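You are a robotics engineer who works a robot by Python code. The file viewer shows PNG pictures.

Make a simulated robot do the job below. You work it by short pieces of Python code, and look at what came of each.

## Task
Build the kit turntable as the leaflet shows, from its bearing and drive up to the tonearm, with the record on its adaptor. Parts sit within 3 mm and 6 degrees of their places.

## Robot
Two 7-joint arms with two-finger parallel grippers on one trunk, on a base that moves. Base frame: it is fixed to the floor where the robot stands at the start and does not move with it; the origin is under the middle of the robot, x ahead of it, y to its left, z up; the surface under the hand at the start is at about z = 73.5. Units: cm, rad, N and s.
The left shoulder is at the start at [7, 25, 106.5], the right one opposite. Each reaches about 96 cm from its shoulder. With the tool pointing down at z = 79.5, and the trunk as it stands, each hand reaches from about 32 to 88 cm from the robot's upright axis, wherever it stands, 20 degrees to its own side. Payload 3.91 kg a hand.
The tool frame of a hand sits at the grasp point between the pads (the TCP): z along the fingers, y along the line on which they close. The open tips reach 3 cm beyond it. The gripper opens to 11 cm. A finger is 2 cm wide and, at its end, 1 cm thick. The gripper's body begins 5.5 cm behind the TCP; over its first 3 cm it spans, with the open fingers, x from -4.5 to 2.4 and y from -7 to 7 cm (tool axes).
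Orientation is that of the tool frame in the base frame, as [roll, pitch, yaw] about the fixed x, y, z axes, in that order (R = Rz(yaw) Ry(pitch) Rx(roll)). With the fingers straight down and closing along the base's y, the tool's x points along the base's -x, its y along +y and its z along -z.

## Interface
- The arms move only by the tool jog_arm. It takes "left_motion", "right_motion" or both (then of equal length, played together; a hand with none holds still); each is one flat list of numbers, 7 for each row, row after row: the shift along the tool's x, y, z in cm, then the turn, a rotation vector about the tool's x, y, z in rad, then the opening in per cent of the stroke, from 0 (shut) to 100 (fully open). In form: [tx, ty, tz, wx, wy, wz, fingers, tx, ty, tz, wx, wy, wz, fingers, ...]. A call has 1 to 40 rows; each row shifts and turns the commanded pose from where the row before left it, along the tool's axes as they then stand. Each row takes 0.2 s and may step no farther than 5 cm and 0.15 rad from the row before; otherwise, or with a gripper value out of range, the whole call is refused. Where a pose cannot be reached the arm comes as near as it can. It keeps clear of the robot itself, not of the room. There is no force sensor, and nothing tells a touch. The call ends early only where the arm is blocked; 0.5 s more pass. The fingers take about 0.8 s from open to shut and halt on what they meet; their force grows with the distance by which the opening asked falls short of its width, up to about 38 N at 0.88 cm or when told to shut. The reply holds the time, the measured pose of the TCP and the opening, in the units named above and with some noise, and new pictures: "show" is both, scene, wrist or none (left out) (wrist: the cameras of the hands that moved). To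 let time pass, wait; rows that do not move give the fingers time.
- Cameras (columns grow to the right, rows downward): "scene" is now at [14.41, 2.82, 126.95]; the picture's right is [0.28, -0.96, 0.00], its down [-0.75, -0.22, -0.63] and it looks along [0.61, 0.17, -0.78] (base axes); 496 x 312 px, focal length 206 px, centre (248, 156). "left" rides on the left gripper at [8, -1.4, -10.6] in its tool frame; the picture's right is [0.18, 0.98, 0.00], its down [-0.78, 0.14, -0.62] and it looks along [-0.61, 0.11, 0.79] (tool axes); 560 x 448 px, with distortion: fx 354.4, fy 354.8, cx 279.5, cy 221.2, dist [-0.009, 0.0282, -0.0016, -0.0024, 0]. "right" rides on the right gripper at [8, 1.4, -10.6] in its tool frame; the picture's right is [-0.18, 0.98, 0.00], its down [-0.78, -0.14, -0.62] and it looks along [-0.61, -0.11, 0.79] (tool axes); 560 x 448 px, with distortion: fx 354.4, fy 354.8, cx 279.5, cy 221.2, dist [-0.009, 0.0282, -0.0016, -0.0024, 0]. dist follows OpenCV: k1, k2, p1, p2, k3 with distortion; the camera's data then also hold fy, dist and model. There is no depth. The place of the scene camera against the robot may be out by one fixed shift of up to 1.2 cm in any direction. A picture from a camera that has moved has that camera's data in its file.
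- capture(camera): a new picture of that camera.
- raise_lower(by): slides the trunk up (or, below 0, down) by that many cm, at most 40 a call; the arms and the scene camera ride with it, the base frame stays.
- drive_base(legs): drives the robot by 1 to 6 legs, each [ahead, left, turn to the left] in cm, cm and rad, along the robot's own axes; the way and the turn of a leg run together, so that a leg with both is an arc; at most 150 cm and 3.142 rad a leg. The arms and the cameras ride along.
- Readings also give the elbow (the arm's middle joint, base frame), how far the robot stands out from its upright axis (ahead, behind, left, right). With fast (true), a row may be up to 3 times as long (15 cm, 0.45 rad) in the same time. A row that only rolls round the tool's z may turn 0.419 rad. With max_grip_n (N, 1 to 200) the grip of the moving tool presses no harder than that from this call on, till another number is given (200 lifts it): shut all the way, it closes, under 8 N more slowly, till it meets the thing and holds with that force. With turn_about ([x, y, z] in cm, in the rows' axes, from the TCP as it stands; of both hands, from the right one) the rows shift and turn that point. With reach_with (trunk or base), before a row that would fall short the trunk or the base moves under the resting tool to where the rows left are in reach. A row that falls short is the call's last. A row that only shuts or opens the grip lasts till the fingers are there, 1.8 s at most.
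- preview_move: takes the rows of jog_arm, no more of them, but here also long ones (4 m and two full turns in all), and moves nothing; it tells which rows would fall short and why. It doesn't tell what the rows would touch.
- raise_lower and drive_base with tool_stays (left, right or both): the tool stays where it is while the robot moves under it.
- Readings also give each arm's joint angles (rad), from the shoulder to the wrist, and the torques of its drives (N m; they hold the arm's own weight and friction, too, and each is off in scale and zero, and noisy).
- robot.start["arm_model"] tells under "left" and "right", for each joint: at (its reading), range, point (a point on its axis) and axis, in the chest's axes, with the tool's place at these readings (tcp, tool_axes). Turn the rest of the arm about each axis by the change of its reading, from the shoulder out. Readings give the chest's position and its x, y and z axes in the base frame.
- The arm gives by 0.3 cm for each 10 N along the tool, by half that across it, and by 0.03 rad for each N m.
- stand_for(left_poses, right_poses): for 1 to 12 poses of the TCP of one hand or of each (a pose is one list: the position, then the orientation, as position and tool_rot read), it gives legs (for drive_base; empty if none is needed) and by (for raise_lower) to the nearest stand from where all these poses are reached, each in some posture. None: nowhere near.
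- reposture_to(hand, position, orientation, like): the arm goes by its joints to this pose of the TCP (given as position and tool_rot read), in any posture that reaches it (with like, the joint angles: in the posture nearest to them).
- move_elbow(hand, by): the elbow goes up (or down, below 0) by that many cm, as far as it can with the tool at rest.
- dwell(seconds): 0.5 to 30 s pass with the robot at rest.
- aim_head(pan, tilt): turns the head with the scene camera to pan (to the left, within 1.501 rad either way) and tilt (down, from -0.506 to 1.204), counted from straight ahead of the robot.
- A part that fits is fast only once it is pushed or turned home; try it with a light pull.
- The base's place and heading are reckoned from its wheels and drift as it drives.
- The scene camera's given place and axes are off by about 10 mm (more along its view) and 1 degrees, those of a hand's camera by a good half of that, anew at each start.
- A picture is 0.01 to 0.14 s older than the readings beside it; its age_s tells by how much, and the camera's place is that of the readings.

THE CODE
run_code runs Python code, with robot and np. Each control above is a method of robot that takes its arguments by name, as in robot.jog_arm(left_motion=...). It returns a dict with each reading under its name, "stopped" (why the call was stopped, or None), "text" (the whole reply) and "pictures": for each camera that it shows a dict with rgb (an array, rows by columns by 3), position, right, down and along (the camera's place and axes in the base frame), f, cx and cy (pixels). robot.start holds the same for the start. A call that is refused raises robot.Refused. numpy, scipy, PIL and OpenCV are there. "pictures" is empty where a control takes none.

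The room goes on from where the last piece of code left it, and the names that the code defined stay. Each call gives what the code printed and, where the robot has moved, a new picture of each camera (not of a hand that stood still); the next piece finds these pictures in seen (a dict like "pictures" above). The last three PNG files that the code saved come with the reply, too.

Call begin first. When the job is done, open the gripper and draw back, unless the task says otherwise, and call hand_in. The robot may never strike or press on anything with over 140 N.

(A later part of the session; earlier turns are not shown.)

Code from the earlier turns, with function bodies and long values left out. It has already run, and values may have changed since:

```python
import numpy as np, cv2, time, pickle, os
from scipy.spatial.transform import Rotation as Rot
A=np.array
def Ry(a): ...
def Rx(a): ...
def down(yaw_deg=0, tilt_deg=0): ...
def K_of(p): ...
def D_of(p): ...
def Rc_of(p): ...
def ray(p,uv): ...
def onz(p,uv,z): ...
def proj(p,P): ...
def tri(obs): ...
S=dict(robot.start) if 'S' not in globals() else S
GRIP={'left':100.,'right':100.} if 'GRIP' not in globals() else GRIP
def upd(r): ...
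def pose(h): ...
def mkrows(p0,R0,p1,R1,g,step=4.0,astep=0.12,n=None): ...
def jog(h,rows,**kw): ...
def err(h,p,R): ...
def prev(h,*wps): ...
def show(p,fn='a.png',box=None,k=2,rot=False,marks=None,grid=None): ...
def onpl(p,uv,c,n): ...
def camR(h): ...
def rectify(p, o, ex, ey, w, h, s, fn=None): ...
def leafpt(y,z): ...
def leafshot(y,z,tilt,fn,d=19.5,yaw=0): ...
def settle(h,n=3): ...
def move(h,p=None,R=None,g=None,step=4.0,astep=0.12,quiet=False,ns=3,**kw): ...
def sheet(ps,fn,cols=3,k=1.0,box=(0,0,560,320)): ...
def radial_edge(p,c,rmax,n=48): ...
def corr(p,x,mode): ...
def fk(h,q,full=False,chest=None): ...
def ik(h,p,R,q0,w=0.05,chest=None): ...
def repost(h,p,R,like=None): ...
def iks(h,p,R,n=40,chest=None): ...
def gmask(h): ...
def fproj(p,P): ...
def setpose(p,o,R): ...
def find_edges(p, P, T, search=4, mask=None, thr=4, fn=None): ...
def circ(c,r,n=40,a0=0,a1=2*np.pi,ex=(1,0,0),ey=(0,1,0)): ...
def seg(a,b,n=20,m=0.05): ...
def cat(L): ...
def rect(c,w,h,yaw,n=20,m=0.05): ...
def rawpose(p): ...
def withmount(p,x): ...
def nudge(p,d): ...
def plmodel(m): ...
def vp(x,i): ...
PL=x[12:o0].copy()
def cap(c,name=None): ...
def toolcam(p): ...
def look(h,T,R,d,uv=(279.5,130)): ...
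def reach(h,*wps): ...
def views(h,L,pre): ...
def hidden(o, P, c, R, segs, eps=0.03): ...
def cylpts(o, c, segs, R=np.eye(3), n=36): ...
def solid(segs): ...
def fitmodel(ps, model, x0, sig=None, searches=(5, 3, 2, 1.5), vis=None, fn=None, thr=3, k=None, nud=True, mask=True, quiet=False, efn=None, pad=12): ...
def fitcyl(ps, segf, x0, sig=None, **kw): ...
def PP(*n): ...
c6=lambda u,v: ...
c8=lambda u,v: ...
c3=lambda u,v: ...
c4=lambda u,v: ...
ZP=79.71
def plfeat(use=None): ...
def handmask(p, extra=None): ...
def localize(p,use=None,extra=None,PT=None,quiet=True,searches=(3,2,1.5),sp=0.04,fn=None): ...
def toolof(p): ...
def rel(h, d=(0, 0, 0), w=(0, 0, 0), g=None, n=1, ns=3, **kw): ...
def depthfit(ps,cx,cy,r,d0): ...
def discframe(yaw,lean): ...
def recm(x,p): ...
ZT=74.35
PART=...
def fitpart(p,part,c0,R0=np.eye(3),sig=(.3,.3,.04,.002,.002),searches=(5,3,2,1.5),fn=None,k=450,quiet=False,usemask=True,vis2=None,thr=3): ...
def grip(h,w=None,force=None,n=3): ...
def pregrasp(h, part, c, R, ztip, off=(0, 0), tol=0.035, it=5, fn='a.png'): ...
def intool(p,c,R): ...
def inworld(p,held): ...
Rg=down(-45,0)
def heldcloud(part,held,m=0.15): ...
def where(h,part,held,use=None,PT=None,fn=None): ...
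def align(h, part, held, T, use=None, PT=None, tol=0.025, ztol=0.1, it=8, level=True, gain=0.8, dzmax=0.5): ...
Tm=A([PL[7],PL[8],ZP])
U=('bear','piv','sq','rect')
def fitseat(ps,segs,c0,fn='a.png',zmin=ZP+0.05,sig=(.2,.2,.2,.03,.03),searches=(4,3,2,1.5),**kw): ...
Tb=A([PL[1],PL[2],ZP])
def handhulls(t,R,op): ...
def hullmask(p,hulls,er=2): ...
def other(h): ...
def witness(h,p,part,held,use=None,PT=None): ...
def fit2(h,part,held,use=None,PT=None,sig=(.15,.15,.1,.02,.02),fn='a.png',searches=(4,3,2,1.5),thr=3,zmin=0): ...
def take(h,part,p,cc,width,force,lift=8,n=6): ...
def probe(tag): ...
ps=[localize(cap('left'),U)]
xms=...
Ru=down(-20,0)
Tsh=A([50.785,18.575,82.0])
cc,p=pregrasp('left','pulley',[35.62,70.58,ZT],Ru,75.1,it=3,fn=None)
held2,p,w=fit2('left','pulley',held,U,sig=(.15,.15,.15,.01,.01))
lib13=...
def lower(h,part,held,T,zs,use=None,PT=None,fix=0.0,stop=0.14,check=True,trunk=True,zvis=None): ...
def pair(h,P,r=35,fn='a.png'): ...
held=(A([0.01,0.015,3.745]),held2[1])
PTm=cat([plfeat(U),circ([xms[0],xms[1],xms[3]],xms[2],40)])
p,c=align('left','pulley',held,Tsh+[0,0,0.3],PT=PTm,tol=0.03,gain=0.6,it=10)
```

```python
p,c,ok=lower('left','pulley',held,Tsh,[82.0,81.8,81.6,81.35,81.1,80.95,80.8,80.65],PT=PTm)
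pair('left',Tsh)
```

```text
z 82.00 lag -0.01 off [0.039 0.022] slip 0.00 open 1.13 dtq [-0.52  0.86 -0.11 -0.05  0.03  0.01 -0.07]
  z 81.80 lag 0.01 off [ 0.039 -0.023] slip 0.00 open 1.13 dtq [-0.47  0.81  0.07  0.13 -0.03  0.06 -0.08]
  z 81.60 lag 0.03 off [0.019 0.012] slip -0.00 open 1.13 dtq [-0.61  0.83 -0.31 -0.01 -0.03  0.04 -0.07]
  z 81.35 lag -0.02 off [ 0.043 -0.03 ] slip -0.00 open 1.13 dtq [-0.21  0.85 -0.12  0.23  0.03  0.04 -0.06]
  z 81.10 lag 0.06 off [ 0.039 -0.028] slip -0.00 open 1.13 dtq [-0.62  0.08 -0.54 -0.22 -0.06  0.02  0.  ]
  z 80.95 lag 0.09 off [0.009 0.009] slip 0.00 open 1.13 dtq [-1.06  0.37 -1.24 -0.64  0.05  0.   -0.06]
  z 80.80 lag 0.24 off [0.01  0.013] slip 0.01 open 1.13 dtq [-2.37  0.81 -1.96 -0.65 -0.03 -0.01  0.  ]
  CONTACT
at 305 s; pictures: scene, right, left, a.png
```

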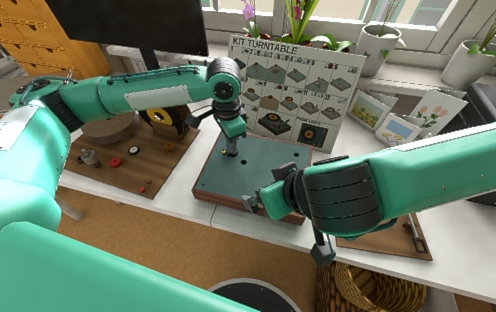

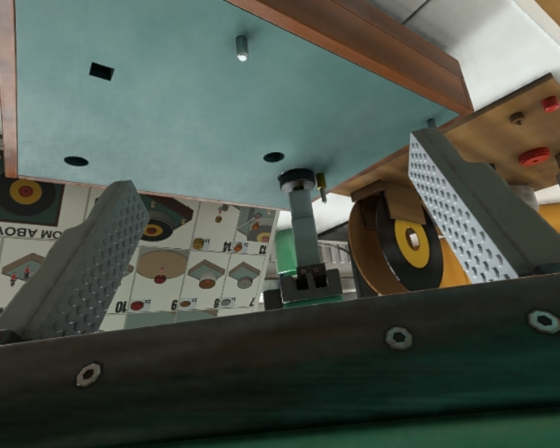

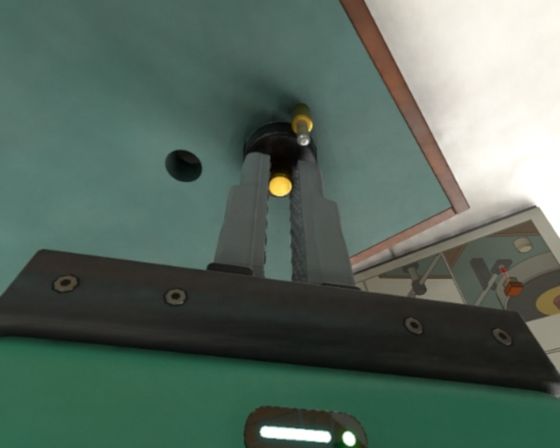

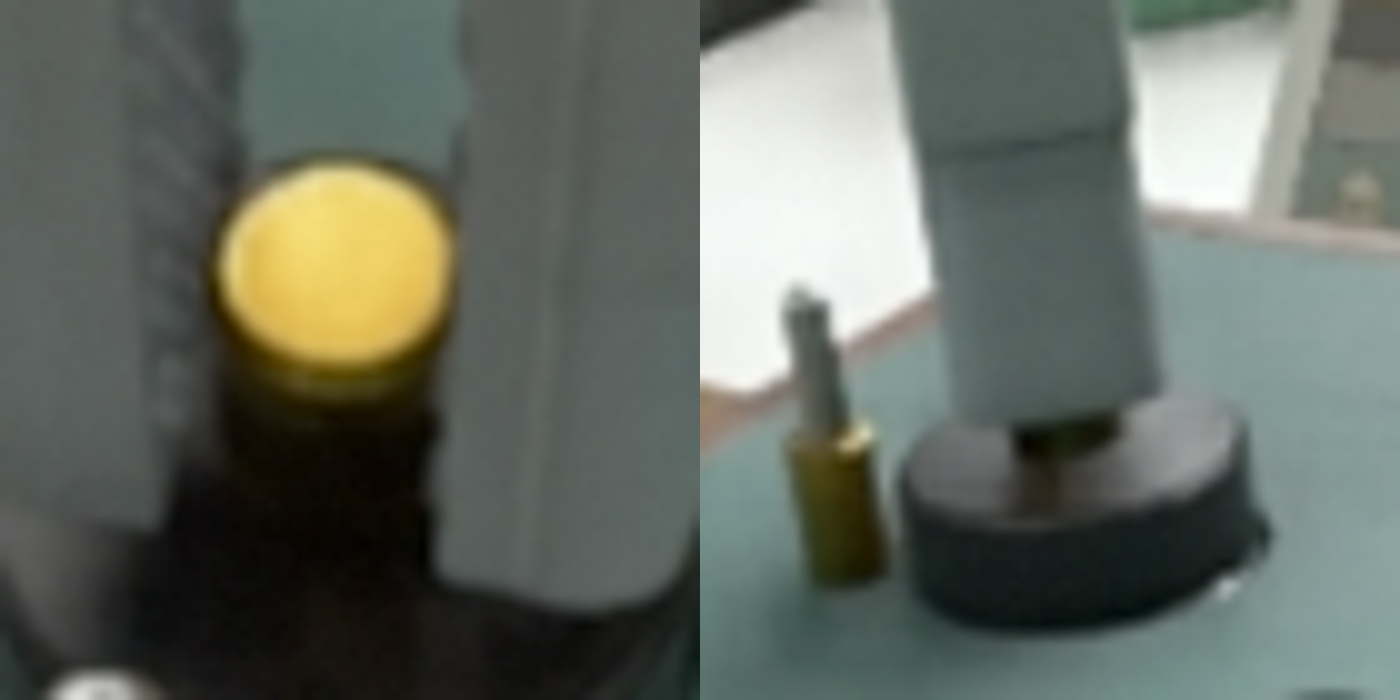

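```python
for i in range(2):
    upd(robot.raise_lower(by=-0.12));p,c,R=where('left','pulley',held,PT=PTm);print(c,S['left_joint torques'])
upd(robot.raise_lower(by=0.45));p,c,R=where('left','pulley',held,PT=PTm);print(c,S['left_joint torques'])
grip('left',2.2,n=5)
upd(robot.raise_lower(by=1.5));rel('left',(0,0,3),n=3)
p=localize(cap('left'),PT=PTm);w=localize(cap('right'),PT=PTm)
fitseat([p,w],PART['pulley'],[50.785,18.575,81.0],sig=(.2,.2,.2,.02,.02));
pair('left',Tsh,fn='b.png')
```

```text
[50.796 18.586 80.905] [16.6, 2.27, 6.85, 0.83, -0.18, 0.13, 0.0]
[50.792 18.583 80.828] [15.98, 2.6, 6.33, 0.63, 0.0, 0.08, -0.02]
[50.788 18.595 80.935] [19.75, 2.74, 9.91, 1.53, -0.01, 0.08, -0.05]
open 2.24
fit [ 0.007 -0.011  0.068  0.004 -0.005] sd [0.021 0.018 0.025 0.008 0.008] rms 0.55 n [83, 93]
seat [50.792 18.564 81.068] tilt [ 0.255 -0.29 ]
at 311 s; pictures: scene, right, left, a.png, b.png
```

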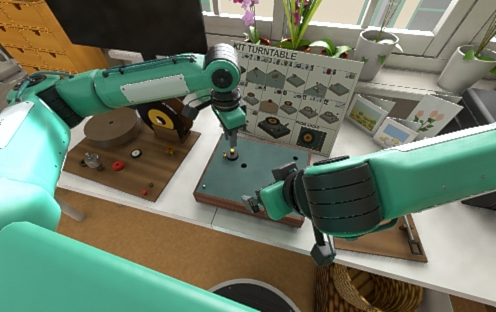

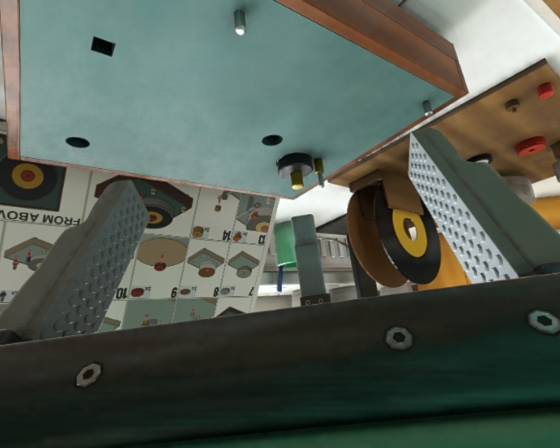

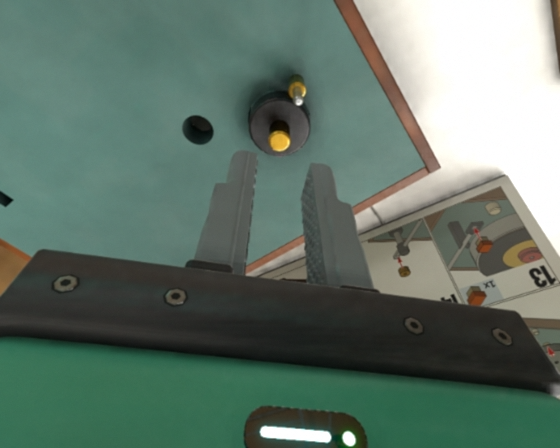

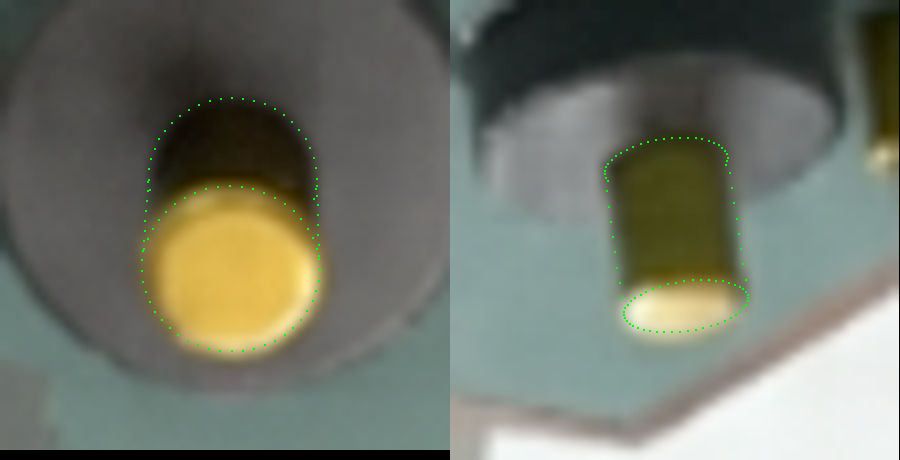

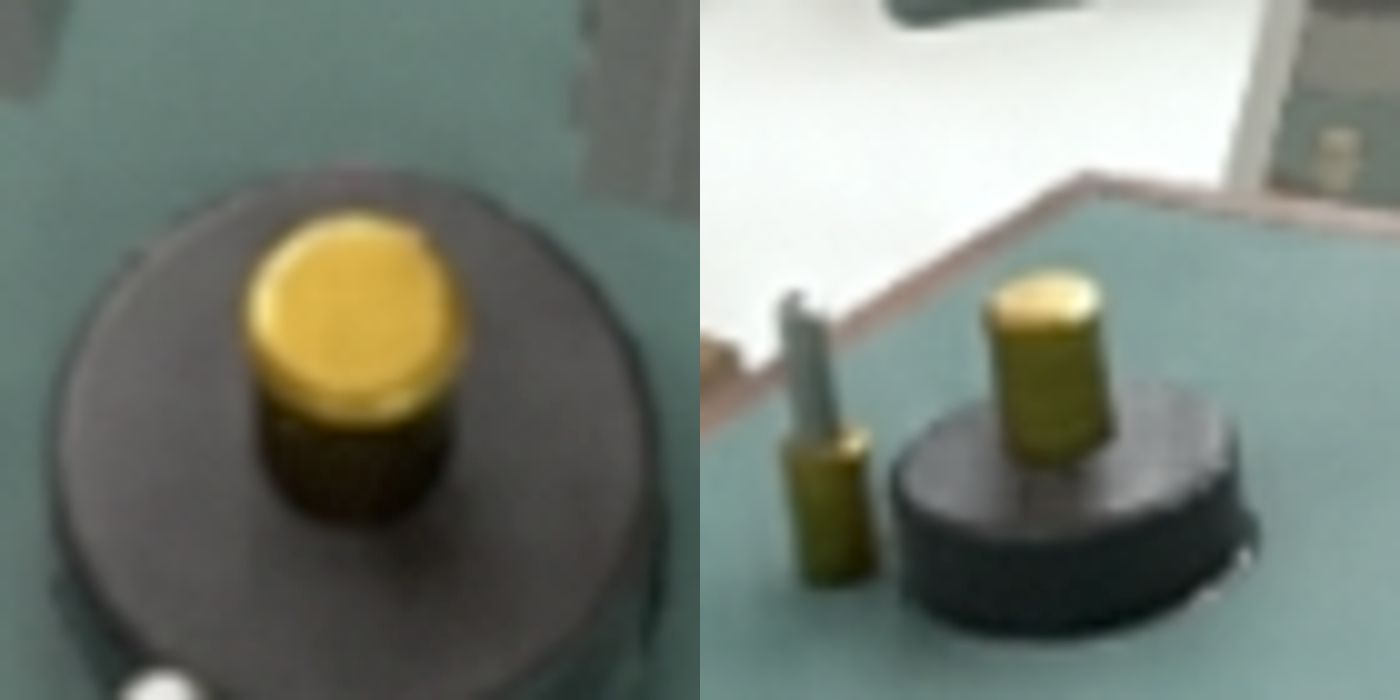

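```python
def pregrasp(h,part,c,R,ztip,off=(0,0),tol=0.04,it=3,fn='a.png'):
    for i in range(it):
        p=cap(h);t,Rt=p['raw'];cc,_,im=fitpart(p,part,c,sig=(.3,.3,.012,.002,.002),quiet=True)
        tip=t+Rt@[0,0,3];d=A([cc[0]+off[0],cc[1]+off[1],ztip])-tip;w=Rot.from_matrix(R@Rt.T).as_rotvec()
        print('part',cc,'d',d,'w',np.degrees(w))
        if np.linalg.norm(d[:2])<tol*1.5 and abs(d[2])<0.08 and np.linalg.norm(w)<0.006 or i==it-1: break
        if np.linalg.norm(w)<0.005: w=w*0
        rel(h,d-np.cross(w,Rt@[0,0,3]),w,n=max(1,int(np.ceil(np.linalg.norm(d)/0.8))))
    if fn and im: im.save(fn)
    return cc,p
def attip(P,R): return A(P,float)-R@[0,0,3]
Rb=down(0,12)
move('left',[47,24,92],down(-20,6),g=4.6/11*100)
move('left',attip([48.6,40.62,89],Rb),Rb)
move('left',attip([49.2,40.62,83],Rb),Rb)
upd(robot.aim_head(pan=0.75,tilt=0.8));show(cap('scene'),'b.png',box=(150,60,350,220),k=5)
cc,p=pregrasp('left','bush',[49.641,40.617,ZT],Rb,79.0,it=2)
show(cap('scene'),'c.png',box=(150,60,350,220),k=5)
```

```text
left at [46.91 23.88 92.13] err [ 0.09  0.12 -0.13] [-0.085 -0.135 -0.203] open 4.64
left at [48.08 40.7  91.67] err [-0.104 -0.08   0.264] [ 0.145 -0.197  0.294] open 4.64
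left at [48.46 40.5  86.05] err [ 0.116  0.12  -0.116] [0.09  0.261 0.225] open 4.64
part [49.63  40.503 74.352] d [ 0.461  0.053 -4.087] w [0.085 0.223 0.162]
part [49.693 40.547 74.356] d [-0.131  0.027 -0.062] w [-0.017 -0.133 -0.198]
at 319 s; pictures: scene, left, b.png, a.png, c.png
```

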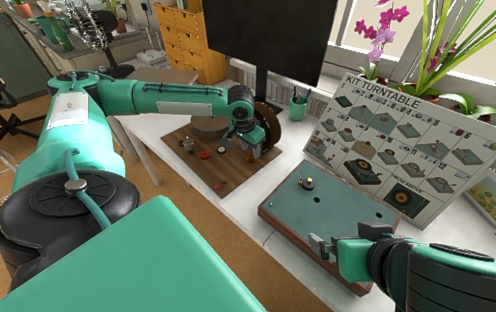

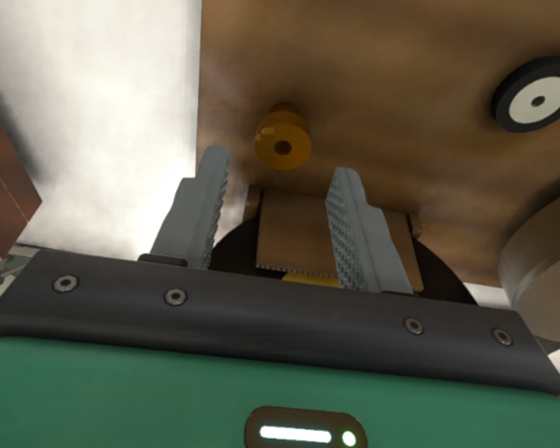

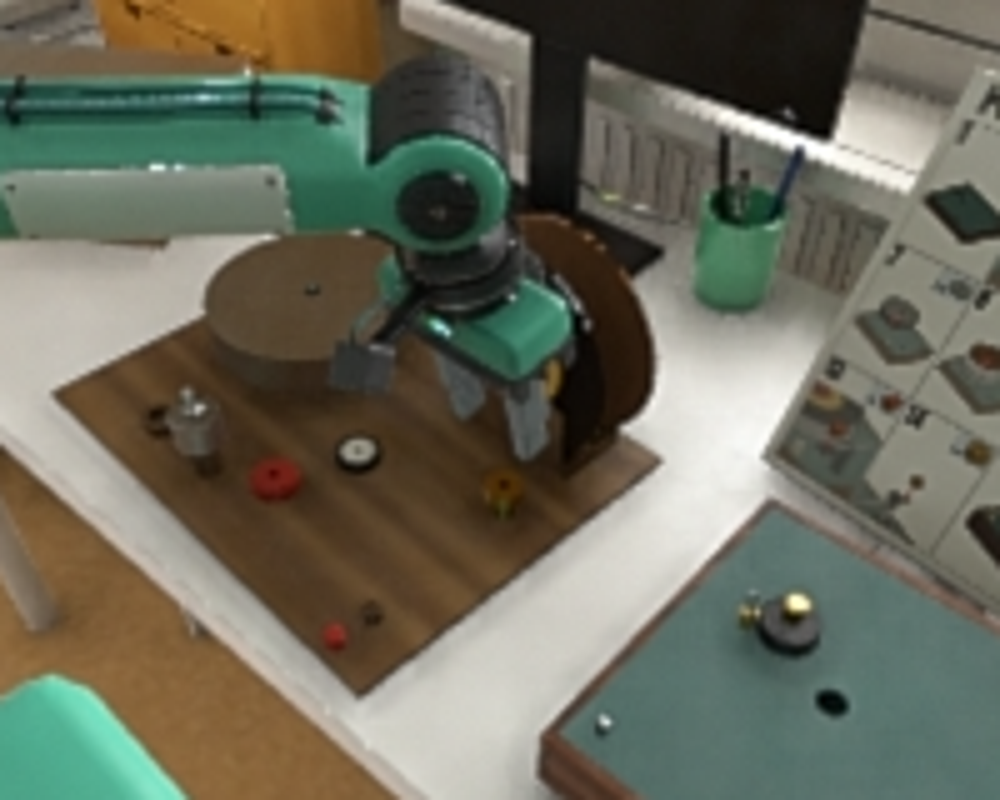

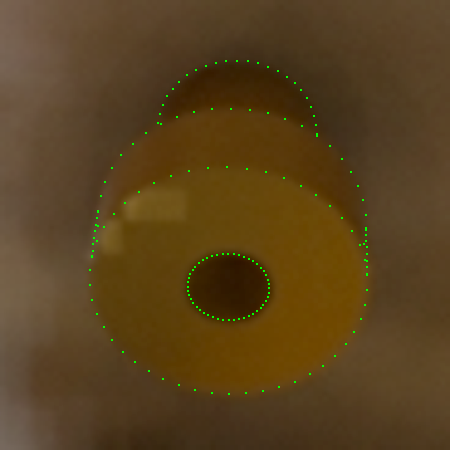

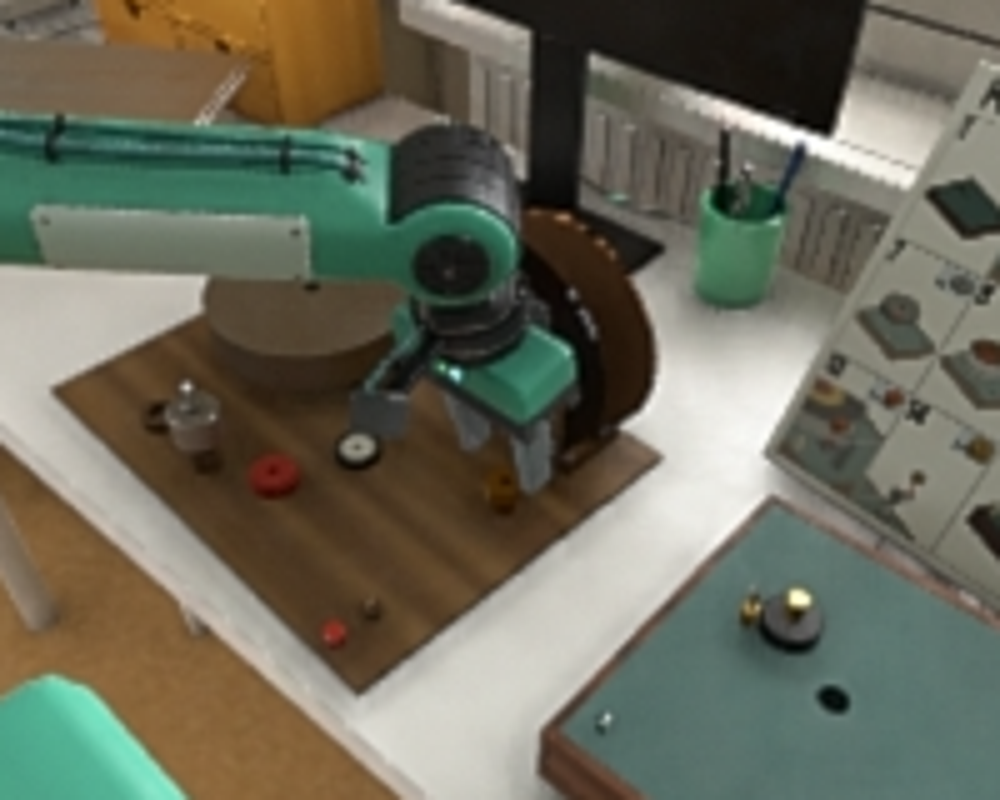

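```python
cc,p=pregrasp('left','bush',[49.641,40.617,ZT],Rb,76.42,it=4,fn=None)
pre=intool(p,cc,np.eye(3));print('pre',pre[0])
grip('left',3.4);grip('left',None,16,n=6)
rel('left',(0,0,1.5),n=3,ns=0);rel('left',(-2,0,10),n=4)
p=cap('left');c1,R1,im=fitpart(p,'bush',*inworld(p,pre),sig=(.15,.15,.015,.004,.004));held=(intool(p,c1,R1)[0],pre[1]);print('held',held[0],'open',p['open']);im.save('b.png')
Rb2=down(-90,12)
move('left',[47,26,92],down(-45,12))
move('left',attip([48.5,14.1,86],Rb2),Rb2)
held2,p,w=fit2('left','bush',held,U,sig=(.15,.15,.15,.02,.02))
upd(robot.aim_head(pan=0.4,tilt=0.885));
```

```text
part [49.694 40.549 74.354] d [-0.131  0.029 -2.642] w [-0.017 -0.133 -0.198]
part [49.635 40.67  74.358] d [-0.043 -0.104 -0.106] w [-0.064 -0.091 -0.137]
part [49.731 40.598 74.361] d [ 0.059 -0.004  0.015] w [-0.096 -0.1   -0.123]
pre [ 0.364 -0.008  5.013]
open 3.44
open 2.75
fit [-0.033 -0.01   0.01  -0.003 -0.004] sd [0.014 0.008 0.014 0.003 0.003] rms 0.58 n [121]
held [ 0.393 -0.018  4.996] open 2.75
left at [46.95 26.05 91.96] err [ 0.05 -0.05  0.04] [-0.282  0.003 -0.031] open 2.73
left at [48.55 14.72 88.75] err [-0.05   0.004  0.184] [ 0.147 -0.145  0.019] open 2.73
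fit [ 0.011  0.074 -0.001 -0.012 -0.003] sd [0.008 0.011 0.009 0.004 0.004] rms 0.52 n [122, 57]
held [ 0.393 -0.018  4.996] -> [ 0.466 -0.007  4.981] tilt [ 0.968 -0.127]
at 332 s; pictures: scene, left, b.png, a.png
```

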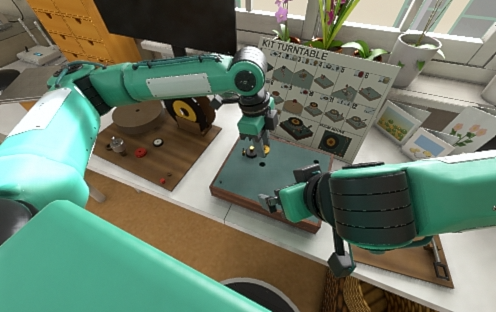

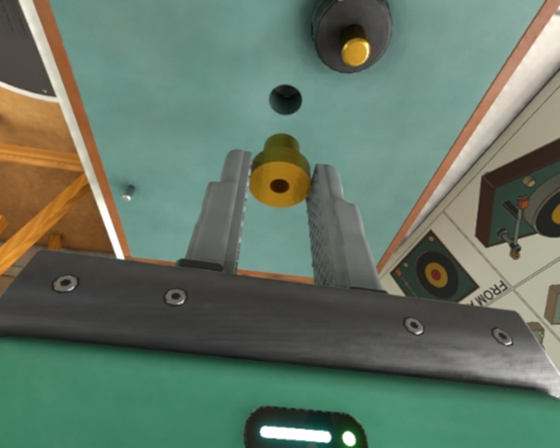

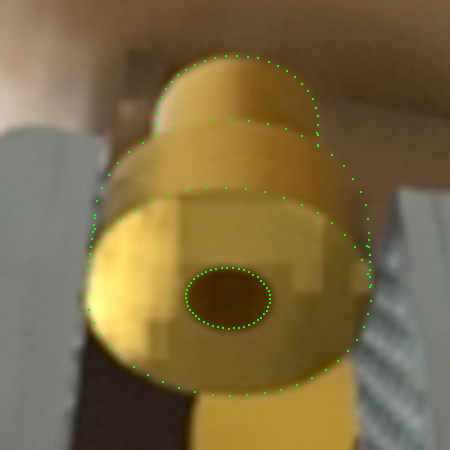

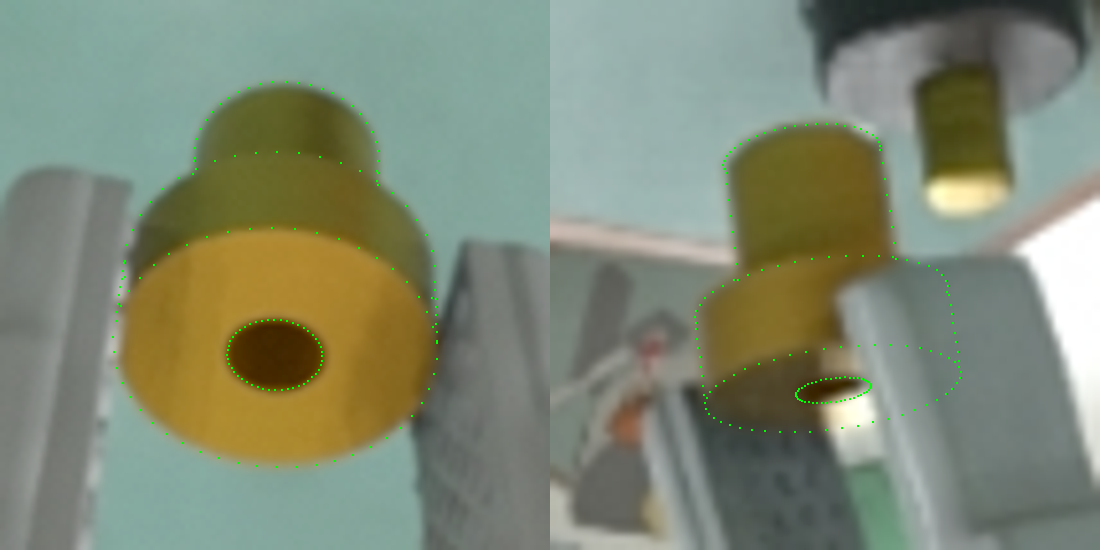

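```python
held=held2
PTb=cat([plfeat(U),circ([xms[0],xms[1],xms[3]],xms[2],40)])
p,c=align('left','bush',held,Tb+[0,0,1.0],PT=PTb,tol=0.05,gain=0.6,it=3)
held,p,w=fit2('left','bush',held,PT=PTb,sig=(.1,.1,.1,.01,.01),fn='b.png')
p,c=align('left','bush',held,Tb+[0,0,0.3],PT=PTb,tol=0.03,gain=0.6,it=8)
p,c,ok=lower('left','bush',held,Tb,[ZP,ZP-0.2,ZP-0.4,ZP-0.8,ZP-1.2,ZP-1.55,ZP-1.7,ZP-1.85,ZP-2.0],PT=PTb,zvis=ZP+0.1,fix=0.5)
pair('left',Tb,r=45)
```

```text
d [ 0.016  0.146 -3.143] tilt [ 0.947 -0.102]
  d [ 0.011  0.017 -0.077] tilt [-0.333  0.255]
  d [0.021 0.018 0.033] tilt [ 0.324 -0.056]
fit [ 0.     0.008 -0.009  0.005  0.   ] sd [0.008 0.01  0.008 0.003 0.003] rms 0.47 n [120, 62]
held [ 0.466 -0.007  4.981] -> [ 0.476 -0.007  4.989] tilt [ 0.06  -0.061]
  d [ 0.02   0.007 -0.658] tilt [ 0.063 -0.06 ]
  d [-0.016  0.064 -0.074] tilt [ 0.034 -0.045]
  d [-0.004 -0.008  0.015] tilt [ 0.025 -0.065]
  z 79.71 lag -0.04 off [0.008 0.022] slip 0.00 open 2.73 dtq [-0.32  0.18 -0.29  0.1  -0.03  0.06  0.01]
  z 79.51 lag 0.04 off [ 0.004 -0.008] slip 0.00 open 2.73 dtq [-0.29  0.39 -0.02  0.17 -0.04  0.03  0.  ]
  z 79.31 lag 0.08 off [0.039 0.183] slip 0.00 open 2.73 dtq [-0.95  0.17 -0.46 -0.22 -0.1   0.08 -0.04]
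  z 78.91 lag -0.03 off [ 0.018 -0.041] slip 0.00 open 2.73 dtq [ 0.1  -0.55 -0.08  0.35 -0.1   0.03  0.04]
  z 78.51 lag 0.07 off [ 0.034 -0.046] slip -0.02 open 2.73 dtq [-0.69 -0.07 -0.4   0.04 -0.08  0.09  0.  ]
  z 78.16 lag -0.02 off [-0.014 -0.018] slip -0.02 open 2.73 dtq [-0.13  0.31 -0.11  0.1  -0.04  0.05  0.02]
  z 78.01 lag 0.04 off [ 0.014 -0.057] slip -0.02 open 2.73 dtq [-0.49 -0.43  0.14  0.07  0.01  0.28 -0.03]
  z 77.86 lag 0.11 off [ 0.015 -0.039] slip 0.01 open 2.73 dtq [-1.7   0.38 -0.93 -0.02 -0.12 -0.03 -0.04]
  z 77.71 lag 0.25 off [ 0.016 -0.036] slip 0.02 open 2.73 dtq [-2.32 -0.36 -2.32 -0.81 -0.32 -0.2  -0.11]
  CONTACT
at 345 s; pictures: scene, right, left, b.png, a.png
```

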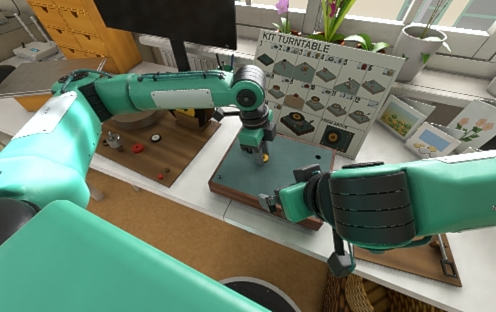

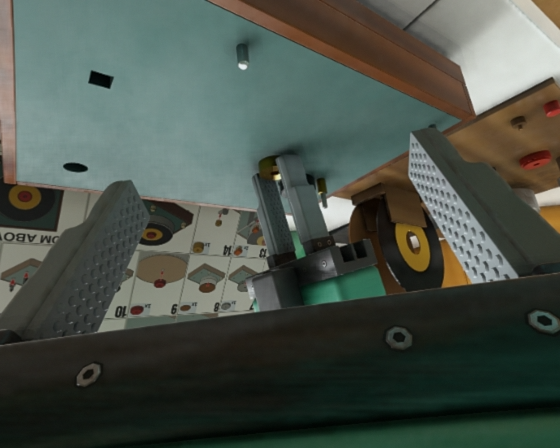

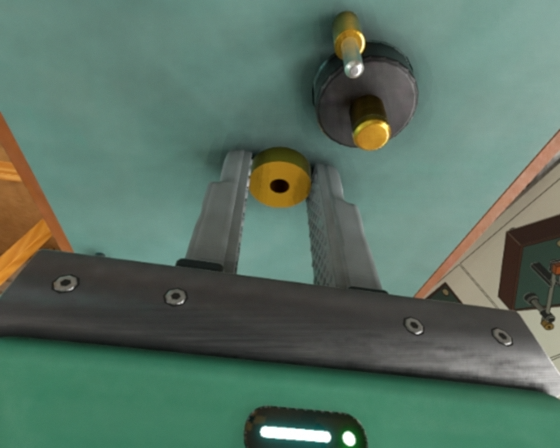

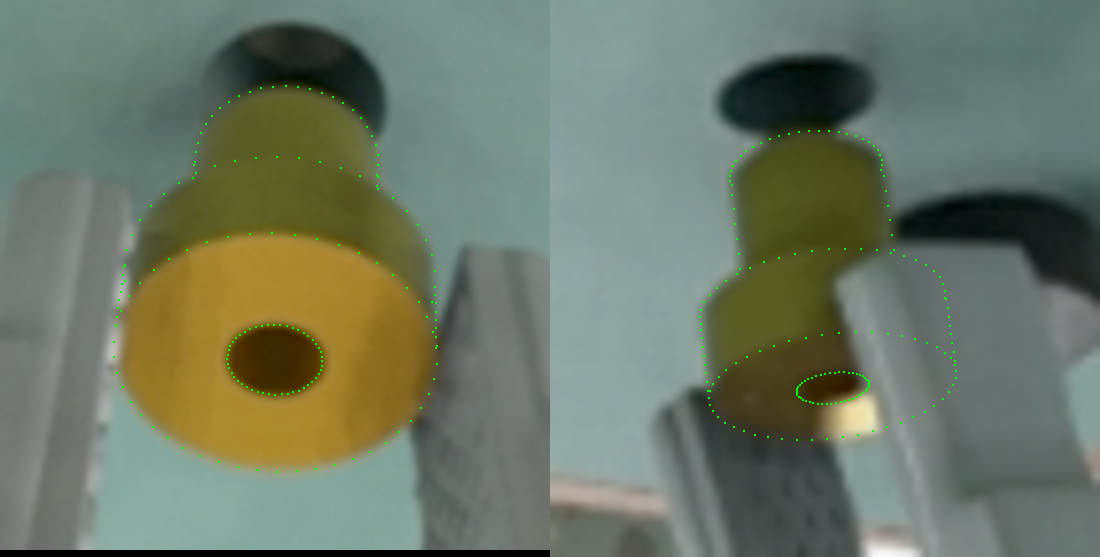

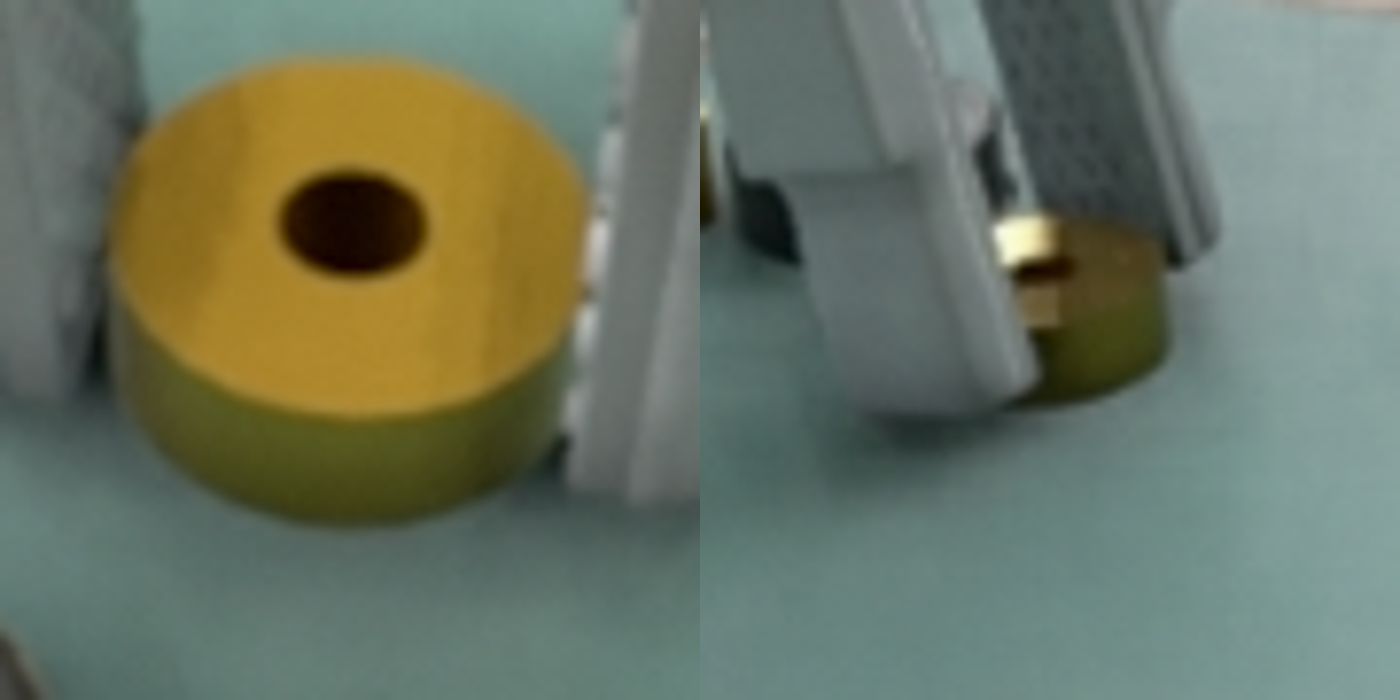

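```python
upd(robot.raise_lower(by=0.25));grip('left',3.7,n=5)
upd(robot.raise_lower(by=2.3));rel('left',(0,0,4),n=3)
p=localize(cap('left'),PT=PTb);w=localize(cap('right'),PT=PTb)
cB,_=fitseat([p,w],PART['bush'][1:],[PL[1],PL[2],ZP-1.75],sig=(.2,.2,.2,.01,.01),fn='b.png',zmin=ZP-0.1)
Ri=down(-20,0)
move('left',[46,26,92],down(-50,0),g=5.4/11*100)
move('left',[45,52.4,92],Ri);move('left',[45.8,52.4,81],Ri)
cc,p=pregrasp('left','idler',[45.842,52.389,ZT],Ri,76.0,it=2)
print(S['chest position'])
```

```text
open 3.72
fit [-0.016 -0.054 -0.006 -0.    -0.004] sd [0.024 0.023 0.021 0.006 0.006] rms 0.38 n [137, 139]
seat [48.492 14.032 77.954] tilt [-0.026 -0.233]
left at [46.02 26.09 92.15] err [-0.02 -0.09 -0.15] [-0.287  0.253  0.053] open 5.39
left at [44.91 52.6  91.92] err [ 0.09 -0.2   0.08] [ 0.222 -0.325  0.087] open 5.39
left at [46.12 52.31 80.78] err [-0.32  0.09  0.22] [-0.012  0.065  0.087] open 5.39
part [45.945 52.388 74.351] d [-0.14   0.123 -1.786] w [-0.041  0.005  0.116]
part [45.959 52.289 74.363] d [-0.108  0.068 -0.29 ] w [-0.023  0.013  0.124]
[0.36, 0.22, 107.91]
at 356 s; pictures: scene, right, left, b.png, a.png
```

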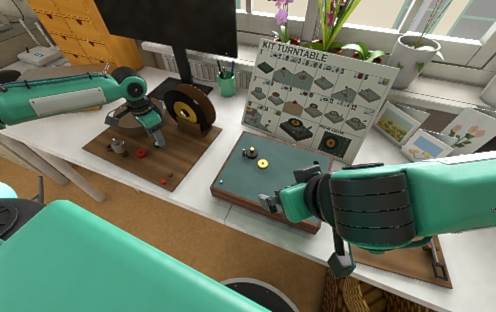

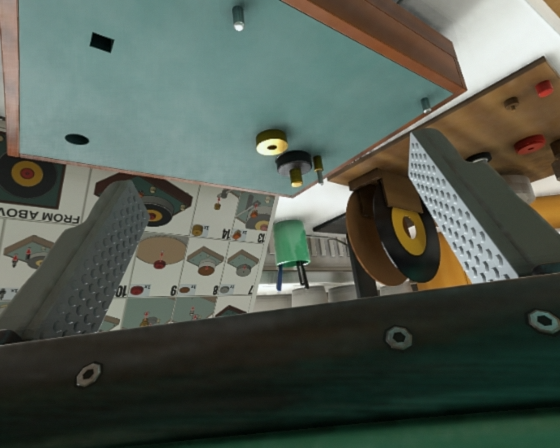

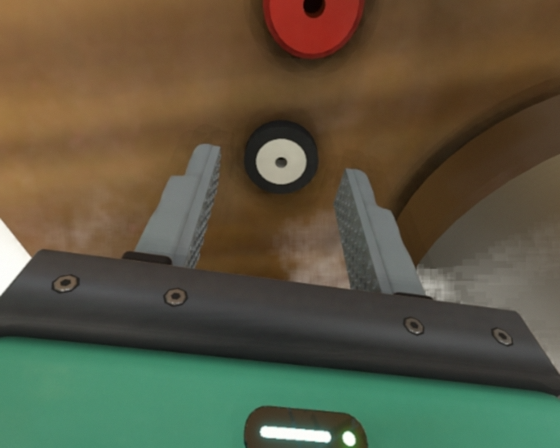

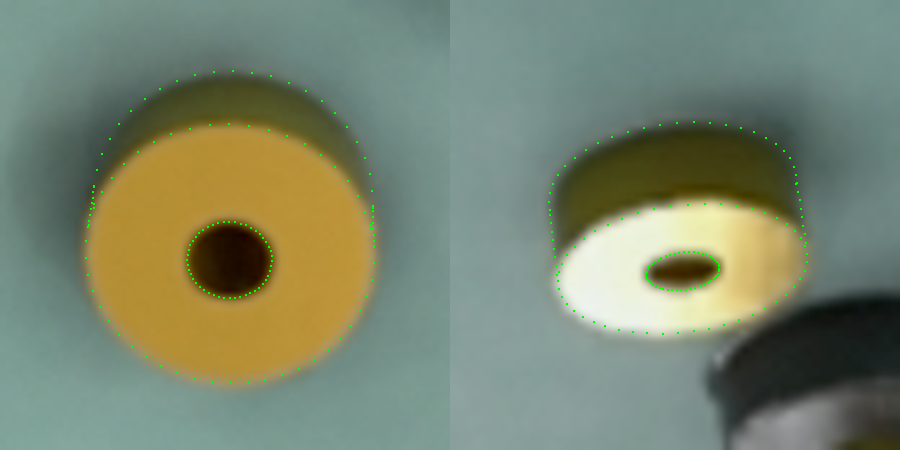

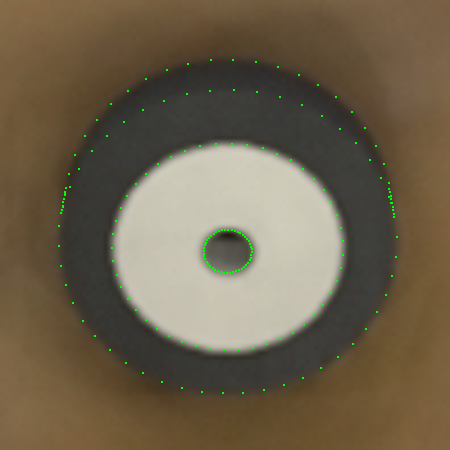

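```python
cc,p=pregrasp('left','idler',[45.842,52.389,ZT],Ri,74.8,it=2,fn=None)
cc,p=pregrasp('left','idler',[45.842,52.389,ZT],Ri,74.52,it=3,fn=None)
held=take('left','idler',p,cc,3.58,14,lift=14)
Ri2=down(-65,0)
move('left',[45,34,92],down(-40,0));move('left',[49.48,20.62,89],Ri2)
BUSH=lambda c:circ([c[0],c[1],c[2]+2.75],1.395,40)
PTi=cat([plfeat(('piv','sq','rect')),BUSH(cB),circ([cB[0],cB[1],cB[2]+2.75],0.41,20)])
held2,p,w=fit2('left','idler',held,PT=PTi,sig=(.15,.15,.15,.02,.02))
```

```text
part [45.959 52.289 74.363] d [-0.107  0.067 -1.49 ] w [-0.023  0.013  0.124]
part [45.833 52.442 74.34 ] d [-0.056  0.007  0.2  ] w [-0.076  0.02   0.118]
part [45.832 52.442 74.339] d [-0.056  0.007 -0.08 ] w [-0.076  0.02   0.118]
part [45.836 52.445 74.339] d [-0.047  0.005 -0.09 ] w [-0.077  0.019  0.114]
part [45.754 52.294 74.345] d [ 0.081 -0.039 -0.071] w [-0.027 -0.02   0.155]
pre [-0.09  -0.009  3.245]
open 4.29
open 3.51
fit [ 0.007  0.004 -0.006  0.     0.001] sd [0.009 0.005 0.014 0.004 0.003] rms 0.48 n [138]
held [-0.095 -0.003  3.251] open 3.51
left at [45.11 33.91 91.71] err [-0.11  0.09  0.29] [-0.569  0.176 -0.259] open 3.51
left at [49.41 20.54 89.12] err [ 0.07  0.08 -0.12] [ 0.267 -0.166  0.237] open 3.51
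fit [-0.006  0.008  0.008  0.007  0.003] sd [0.008 0.011 0.015 0.007 0.008] rms 0.43 n [134, 25]
held [-0.095 -0.003  3.251] -> [-0.085 -0.005  3.243] tilt [-0.078 -0.395]
at 368 s; pictures: scene, left, b.png, a.png
```

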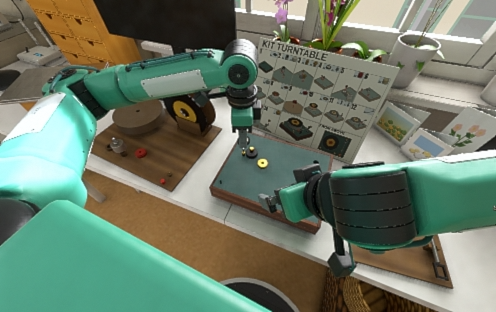

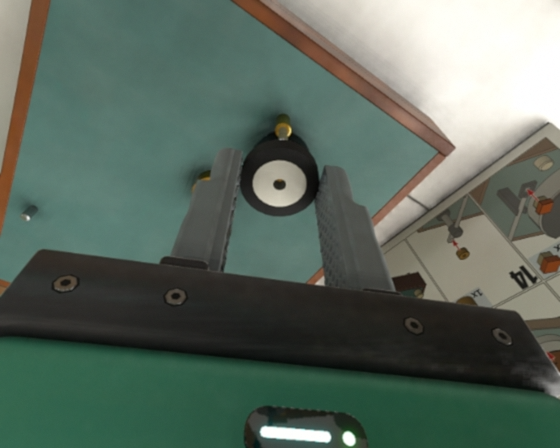

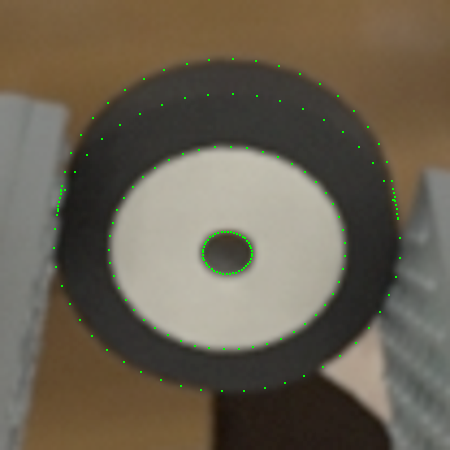

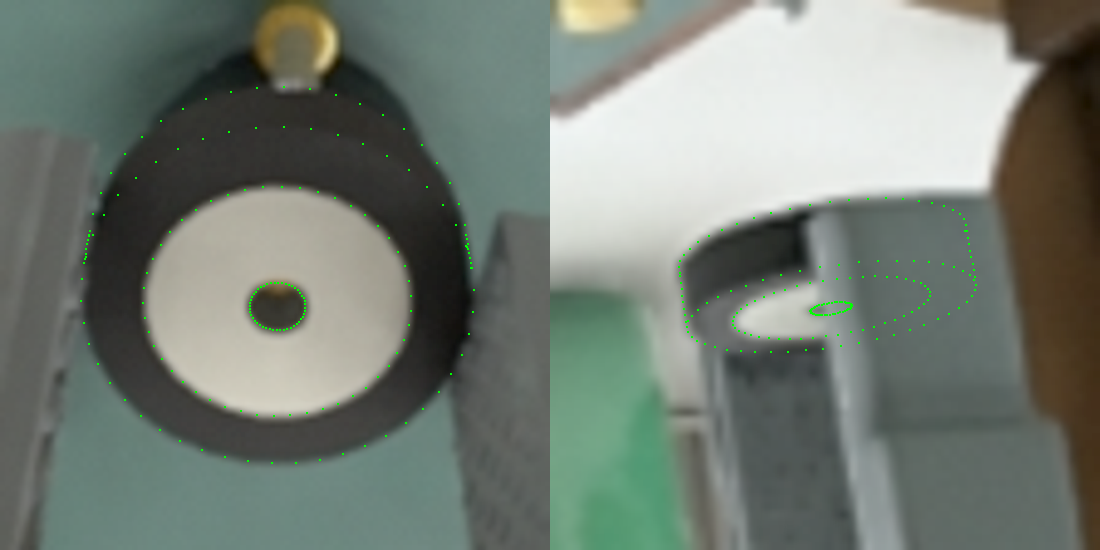

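```python
held=held2
Ti=A([49.48,20.617,82.72])
KP2=circ([38.792,4.855,80.8],0.287,12)
p,c=align('left','idler',held,Ti+[0,0,0.3],PT=PTi,tol=0.03,gain=0.6,it=8)
held3,p,w=fit2('left','idler',held,PT=PTi,sig=(.1,.1,.1,.005,.005),fn='b.png')
print(inworld(p,held)[0],inworld(p,held3)[0],p['d'],w['d'])
u,v=fproj(w,Ti)[0]
mk=lambda q:[fproj(q,cylpts(q['position'],A([49.48,20.617,0]),[(0.436,ZP,81.186,'b')])[0]),fproj(q,[[49.48,20.617,ZP],[49.48,20.617,84]])]
a=show(w,None,box=(u-35,v-35,u+35,v+35),k=10,marks=mk(w));u,v=fproj(p,Ti)[0];b=show(p,None,box=(u-60,v-70,u+60,v+50),k=700/120,marks=mk(p))
sheet([b,a],'a.png',cols=2)
```

```text
d [ 0.067  0.18  -2.998] tilt [-0.078 -0.395]
  d [-0.104  0.018  0.197] tilt [-0.235  0.039]
  d [ 0.01  -0.065 -0.108] tilt [-0.237  0.049]
  d [-0.038 -0.001 -0.009] tilt [-0.199  0.008]
  d [ 0.057  0.005 -0.009] tilt [-0.157  0.008]
  d [ 0.053  0.005 -0.011] tilt [-0.156  0.006]
  d [ 0.053  0.008 -0.011] tilt [-0.157  0.005]
  d [-0.034 -0.052  0.009] tilt [-0.208  0.04 ]
fit [ 0.    -0.002 -0.002  0.001  0.   ] sd [0.007 0.008 0.012 0.004 0.004] rms 0.49 n [134, 34]
held [-0.085 -0.005  3.243] -> [-0.087 -0.005  3.245] tilt [-0.263  0.034]
[49.514 20.669 83.011] [49.514 20.667 83.009] [-0.018  0.01   0.04  -0.     0.     0.   ] [ 0.009  0.04   0.027 -0.    -0.    -0.   ]
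at 376 s; pictures: scene, left, b.png, a.png
```

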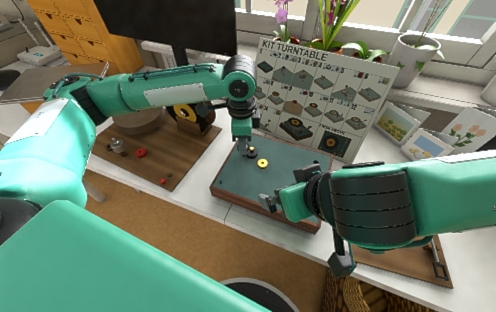

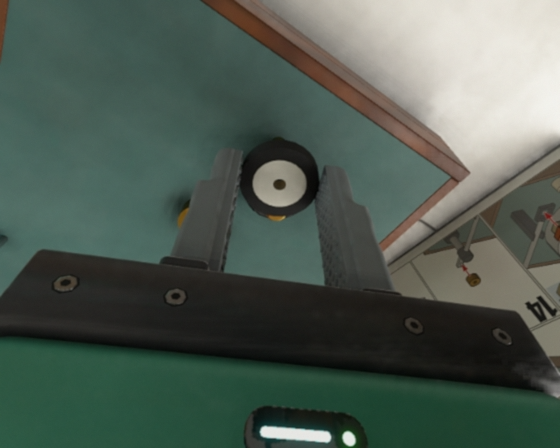

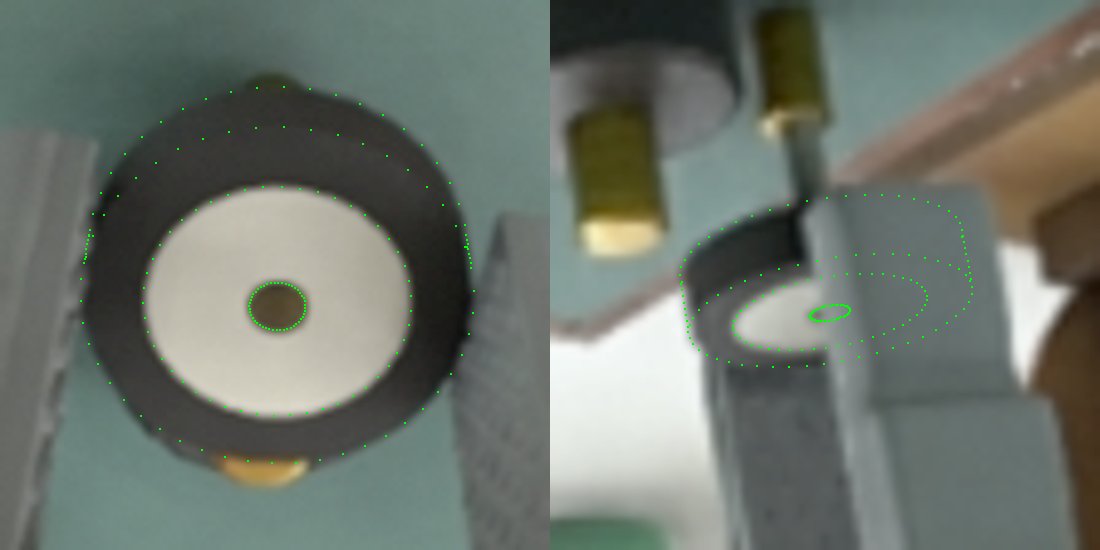

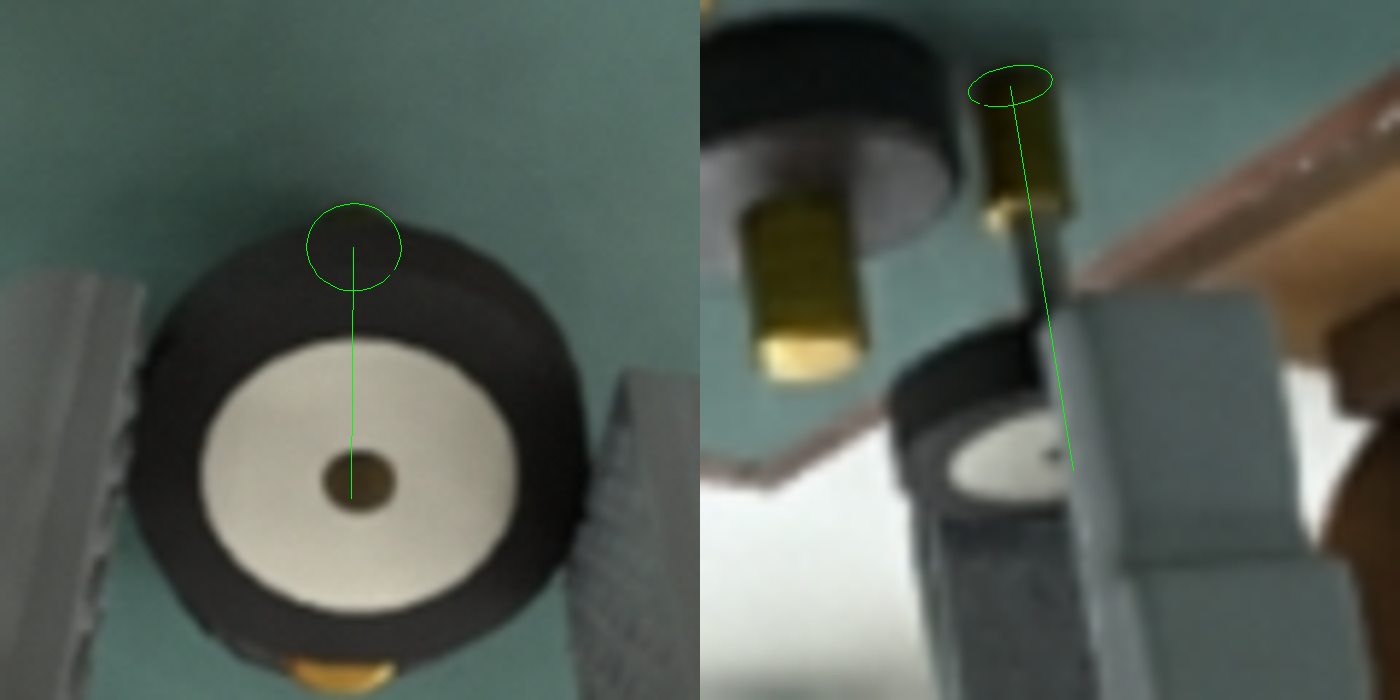

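```python
lib14=r'''
def dither(h,d,up=0.8):
    R=pose(h)[1];g=GRIP[h];e=A([0.35,0.25,1.0])*up
    jog(h,[list(R.T@(e+A(d)))+[0,0,0,g],[0,0,0,0,0,0,g],list(R.T@(-e*0.6))+[0,0,0,g],list(R.T@(-e*0.4))+[0,0,0,g]]+[[0,0,0,0,0,0,g]]*3)
def fine(h,part,held,T,use=None,PT=None,tol=0.028,it=10,gain=0.6,up=0.6):
    for i in range(it):
        p,c,R=where(h,part,held,use,PT);d=A(T,float)-c;print('  d',d)
        if np.linalg.norm(d[:2])<tol and abs(d[2])<0.15 or i==it-1: break
        dither(h,d*gain,up)
    return p,c
'''
open('lib14.py','w').write(lib14); exec(lib14)
p,c=fine('left','idler',held,Ti+[0,0,0.3],PT=PTi,tol=0.025,it=12)
```

```text
d [-0.033 -0.052  0.009]
  d [0.062 0.011 0.067]
  d [ 0.001  0.029 -0.021]
  d [ 0.013 -0.06   0.023]
  d [-0.105  0.054  0.116]
  d [-0.072  0.014 -0.044]
  d [-0.001  0.003 -0.002]
at 385 s; pictures: scene
```

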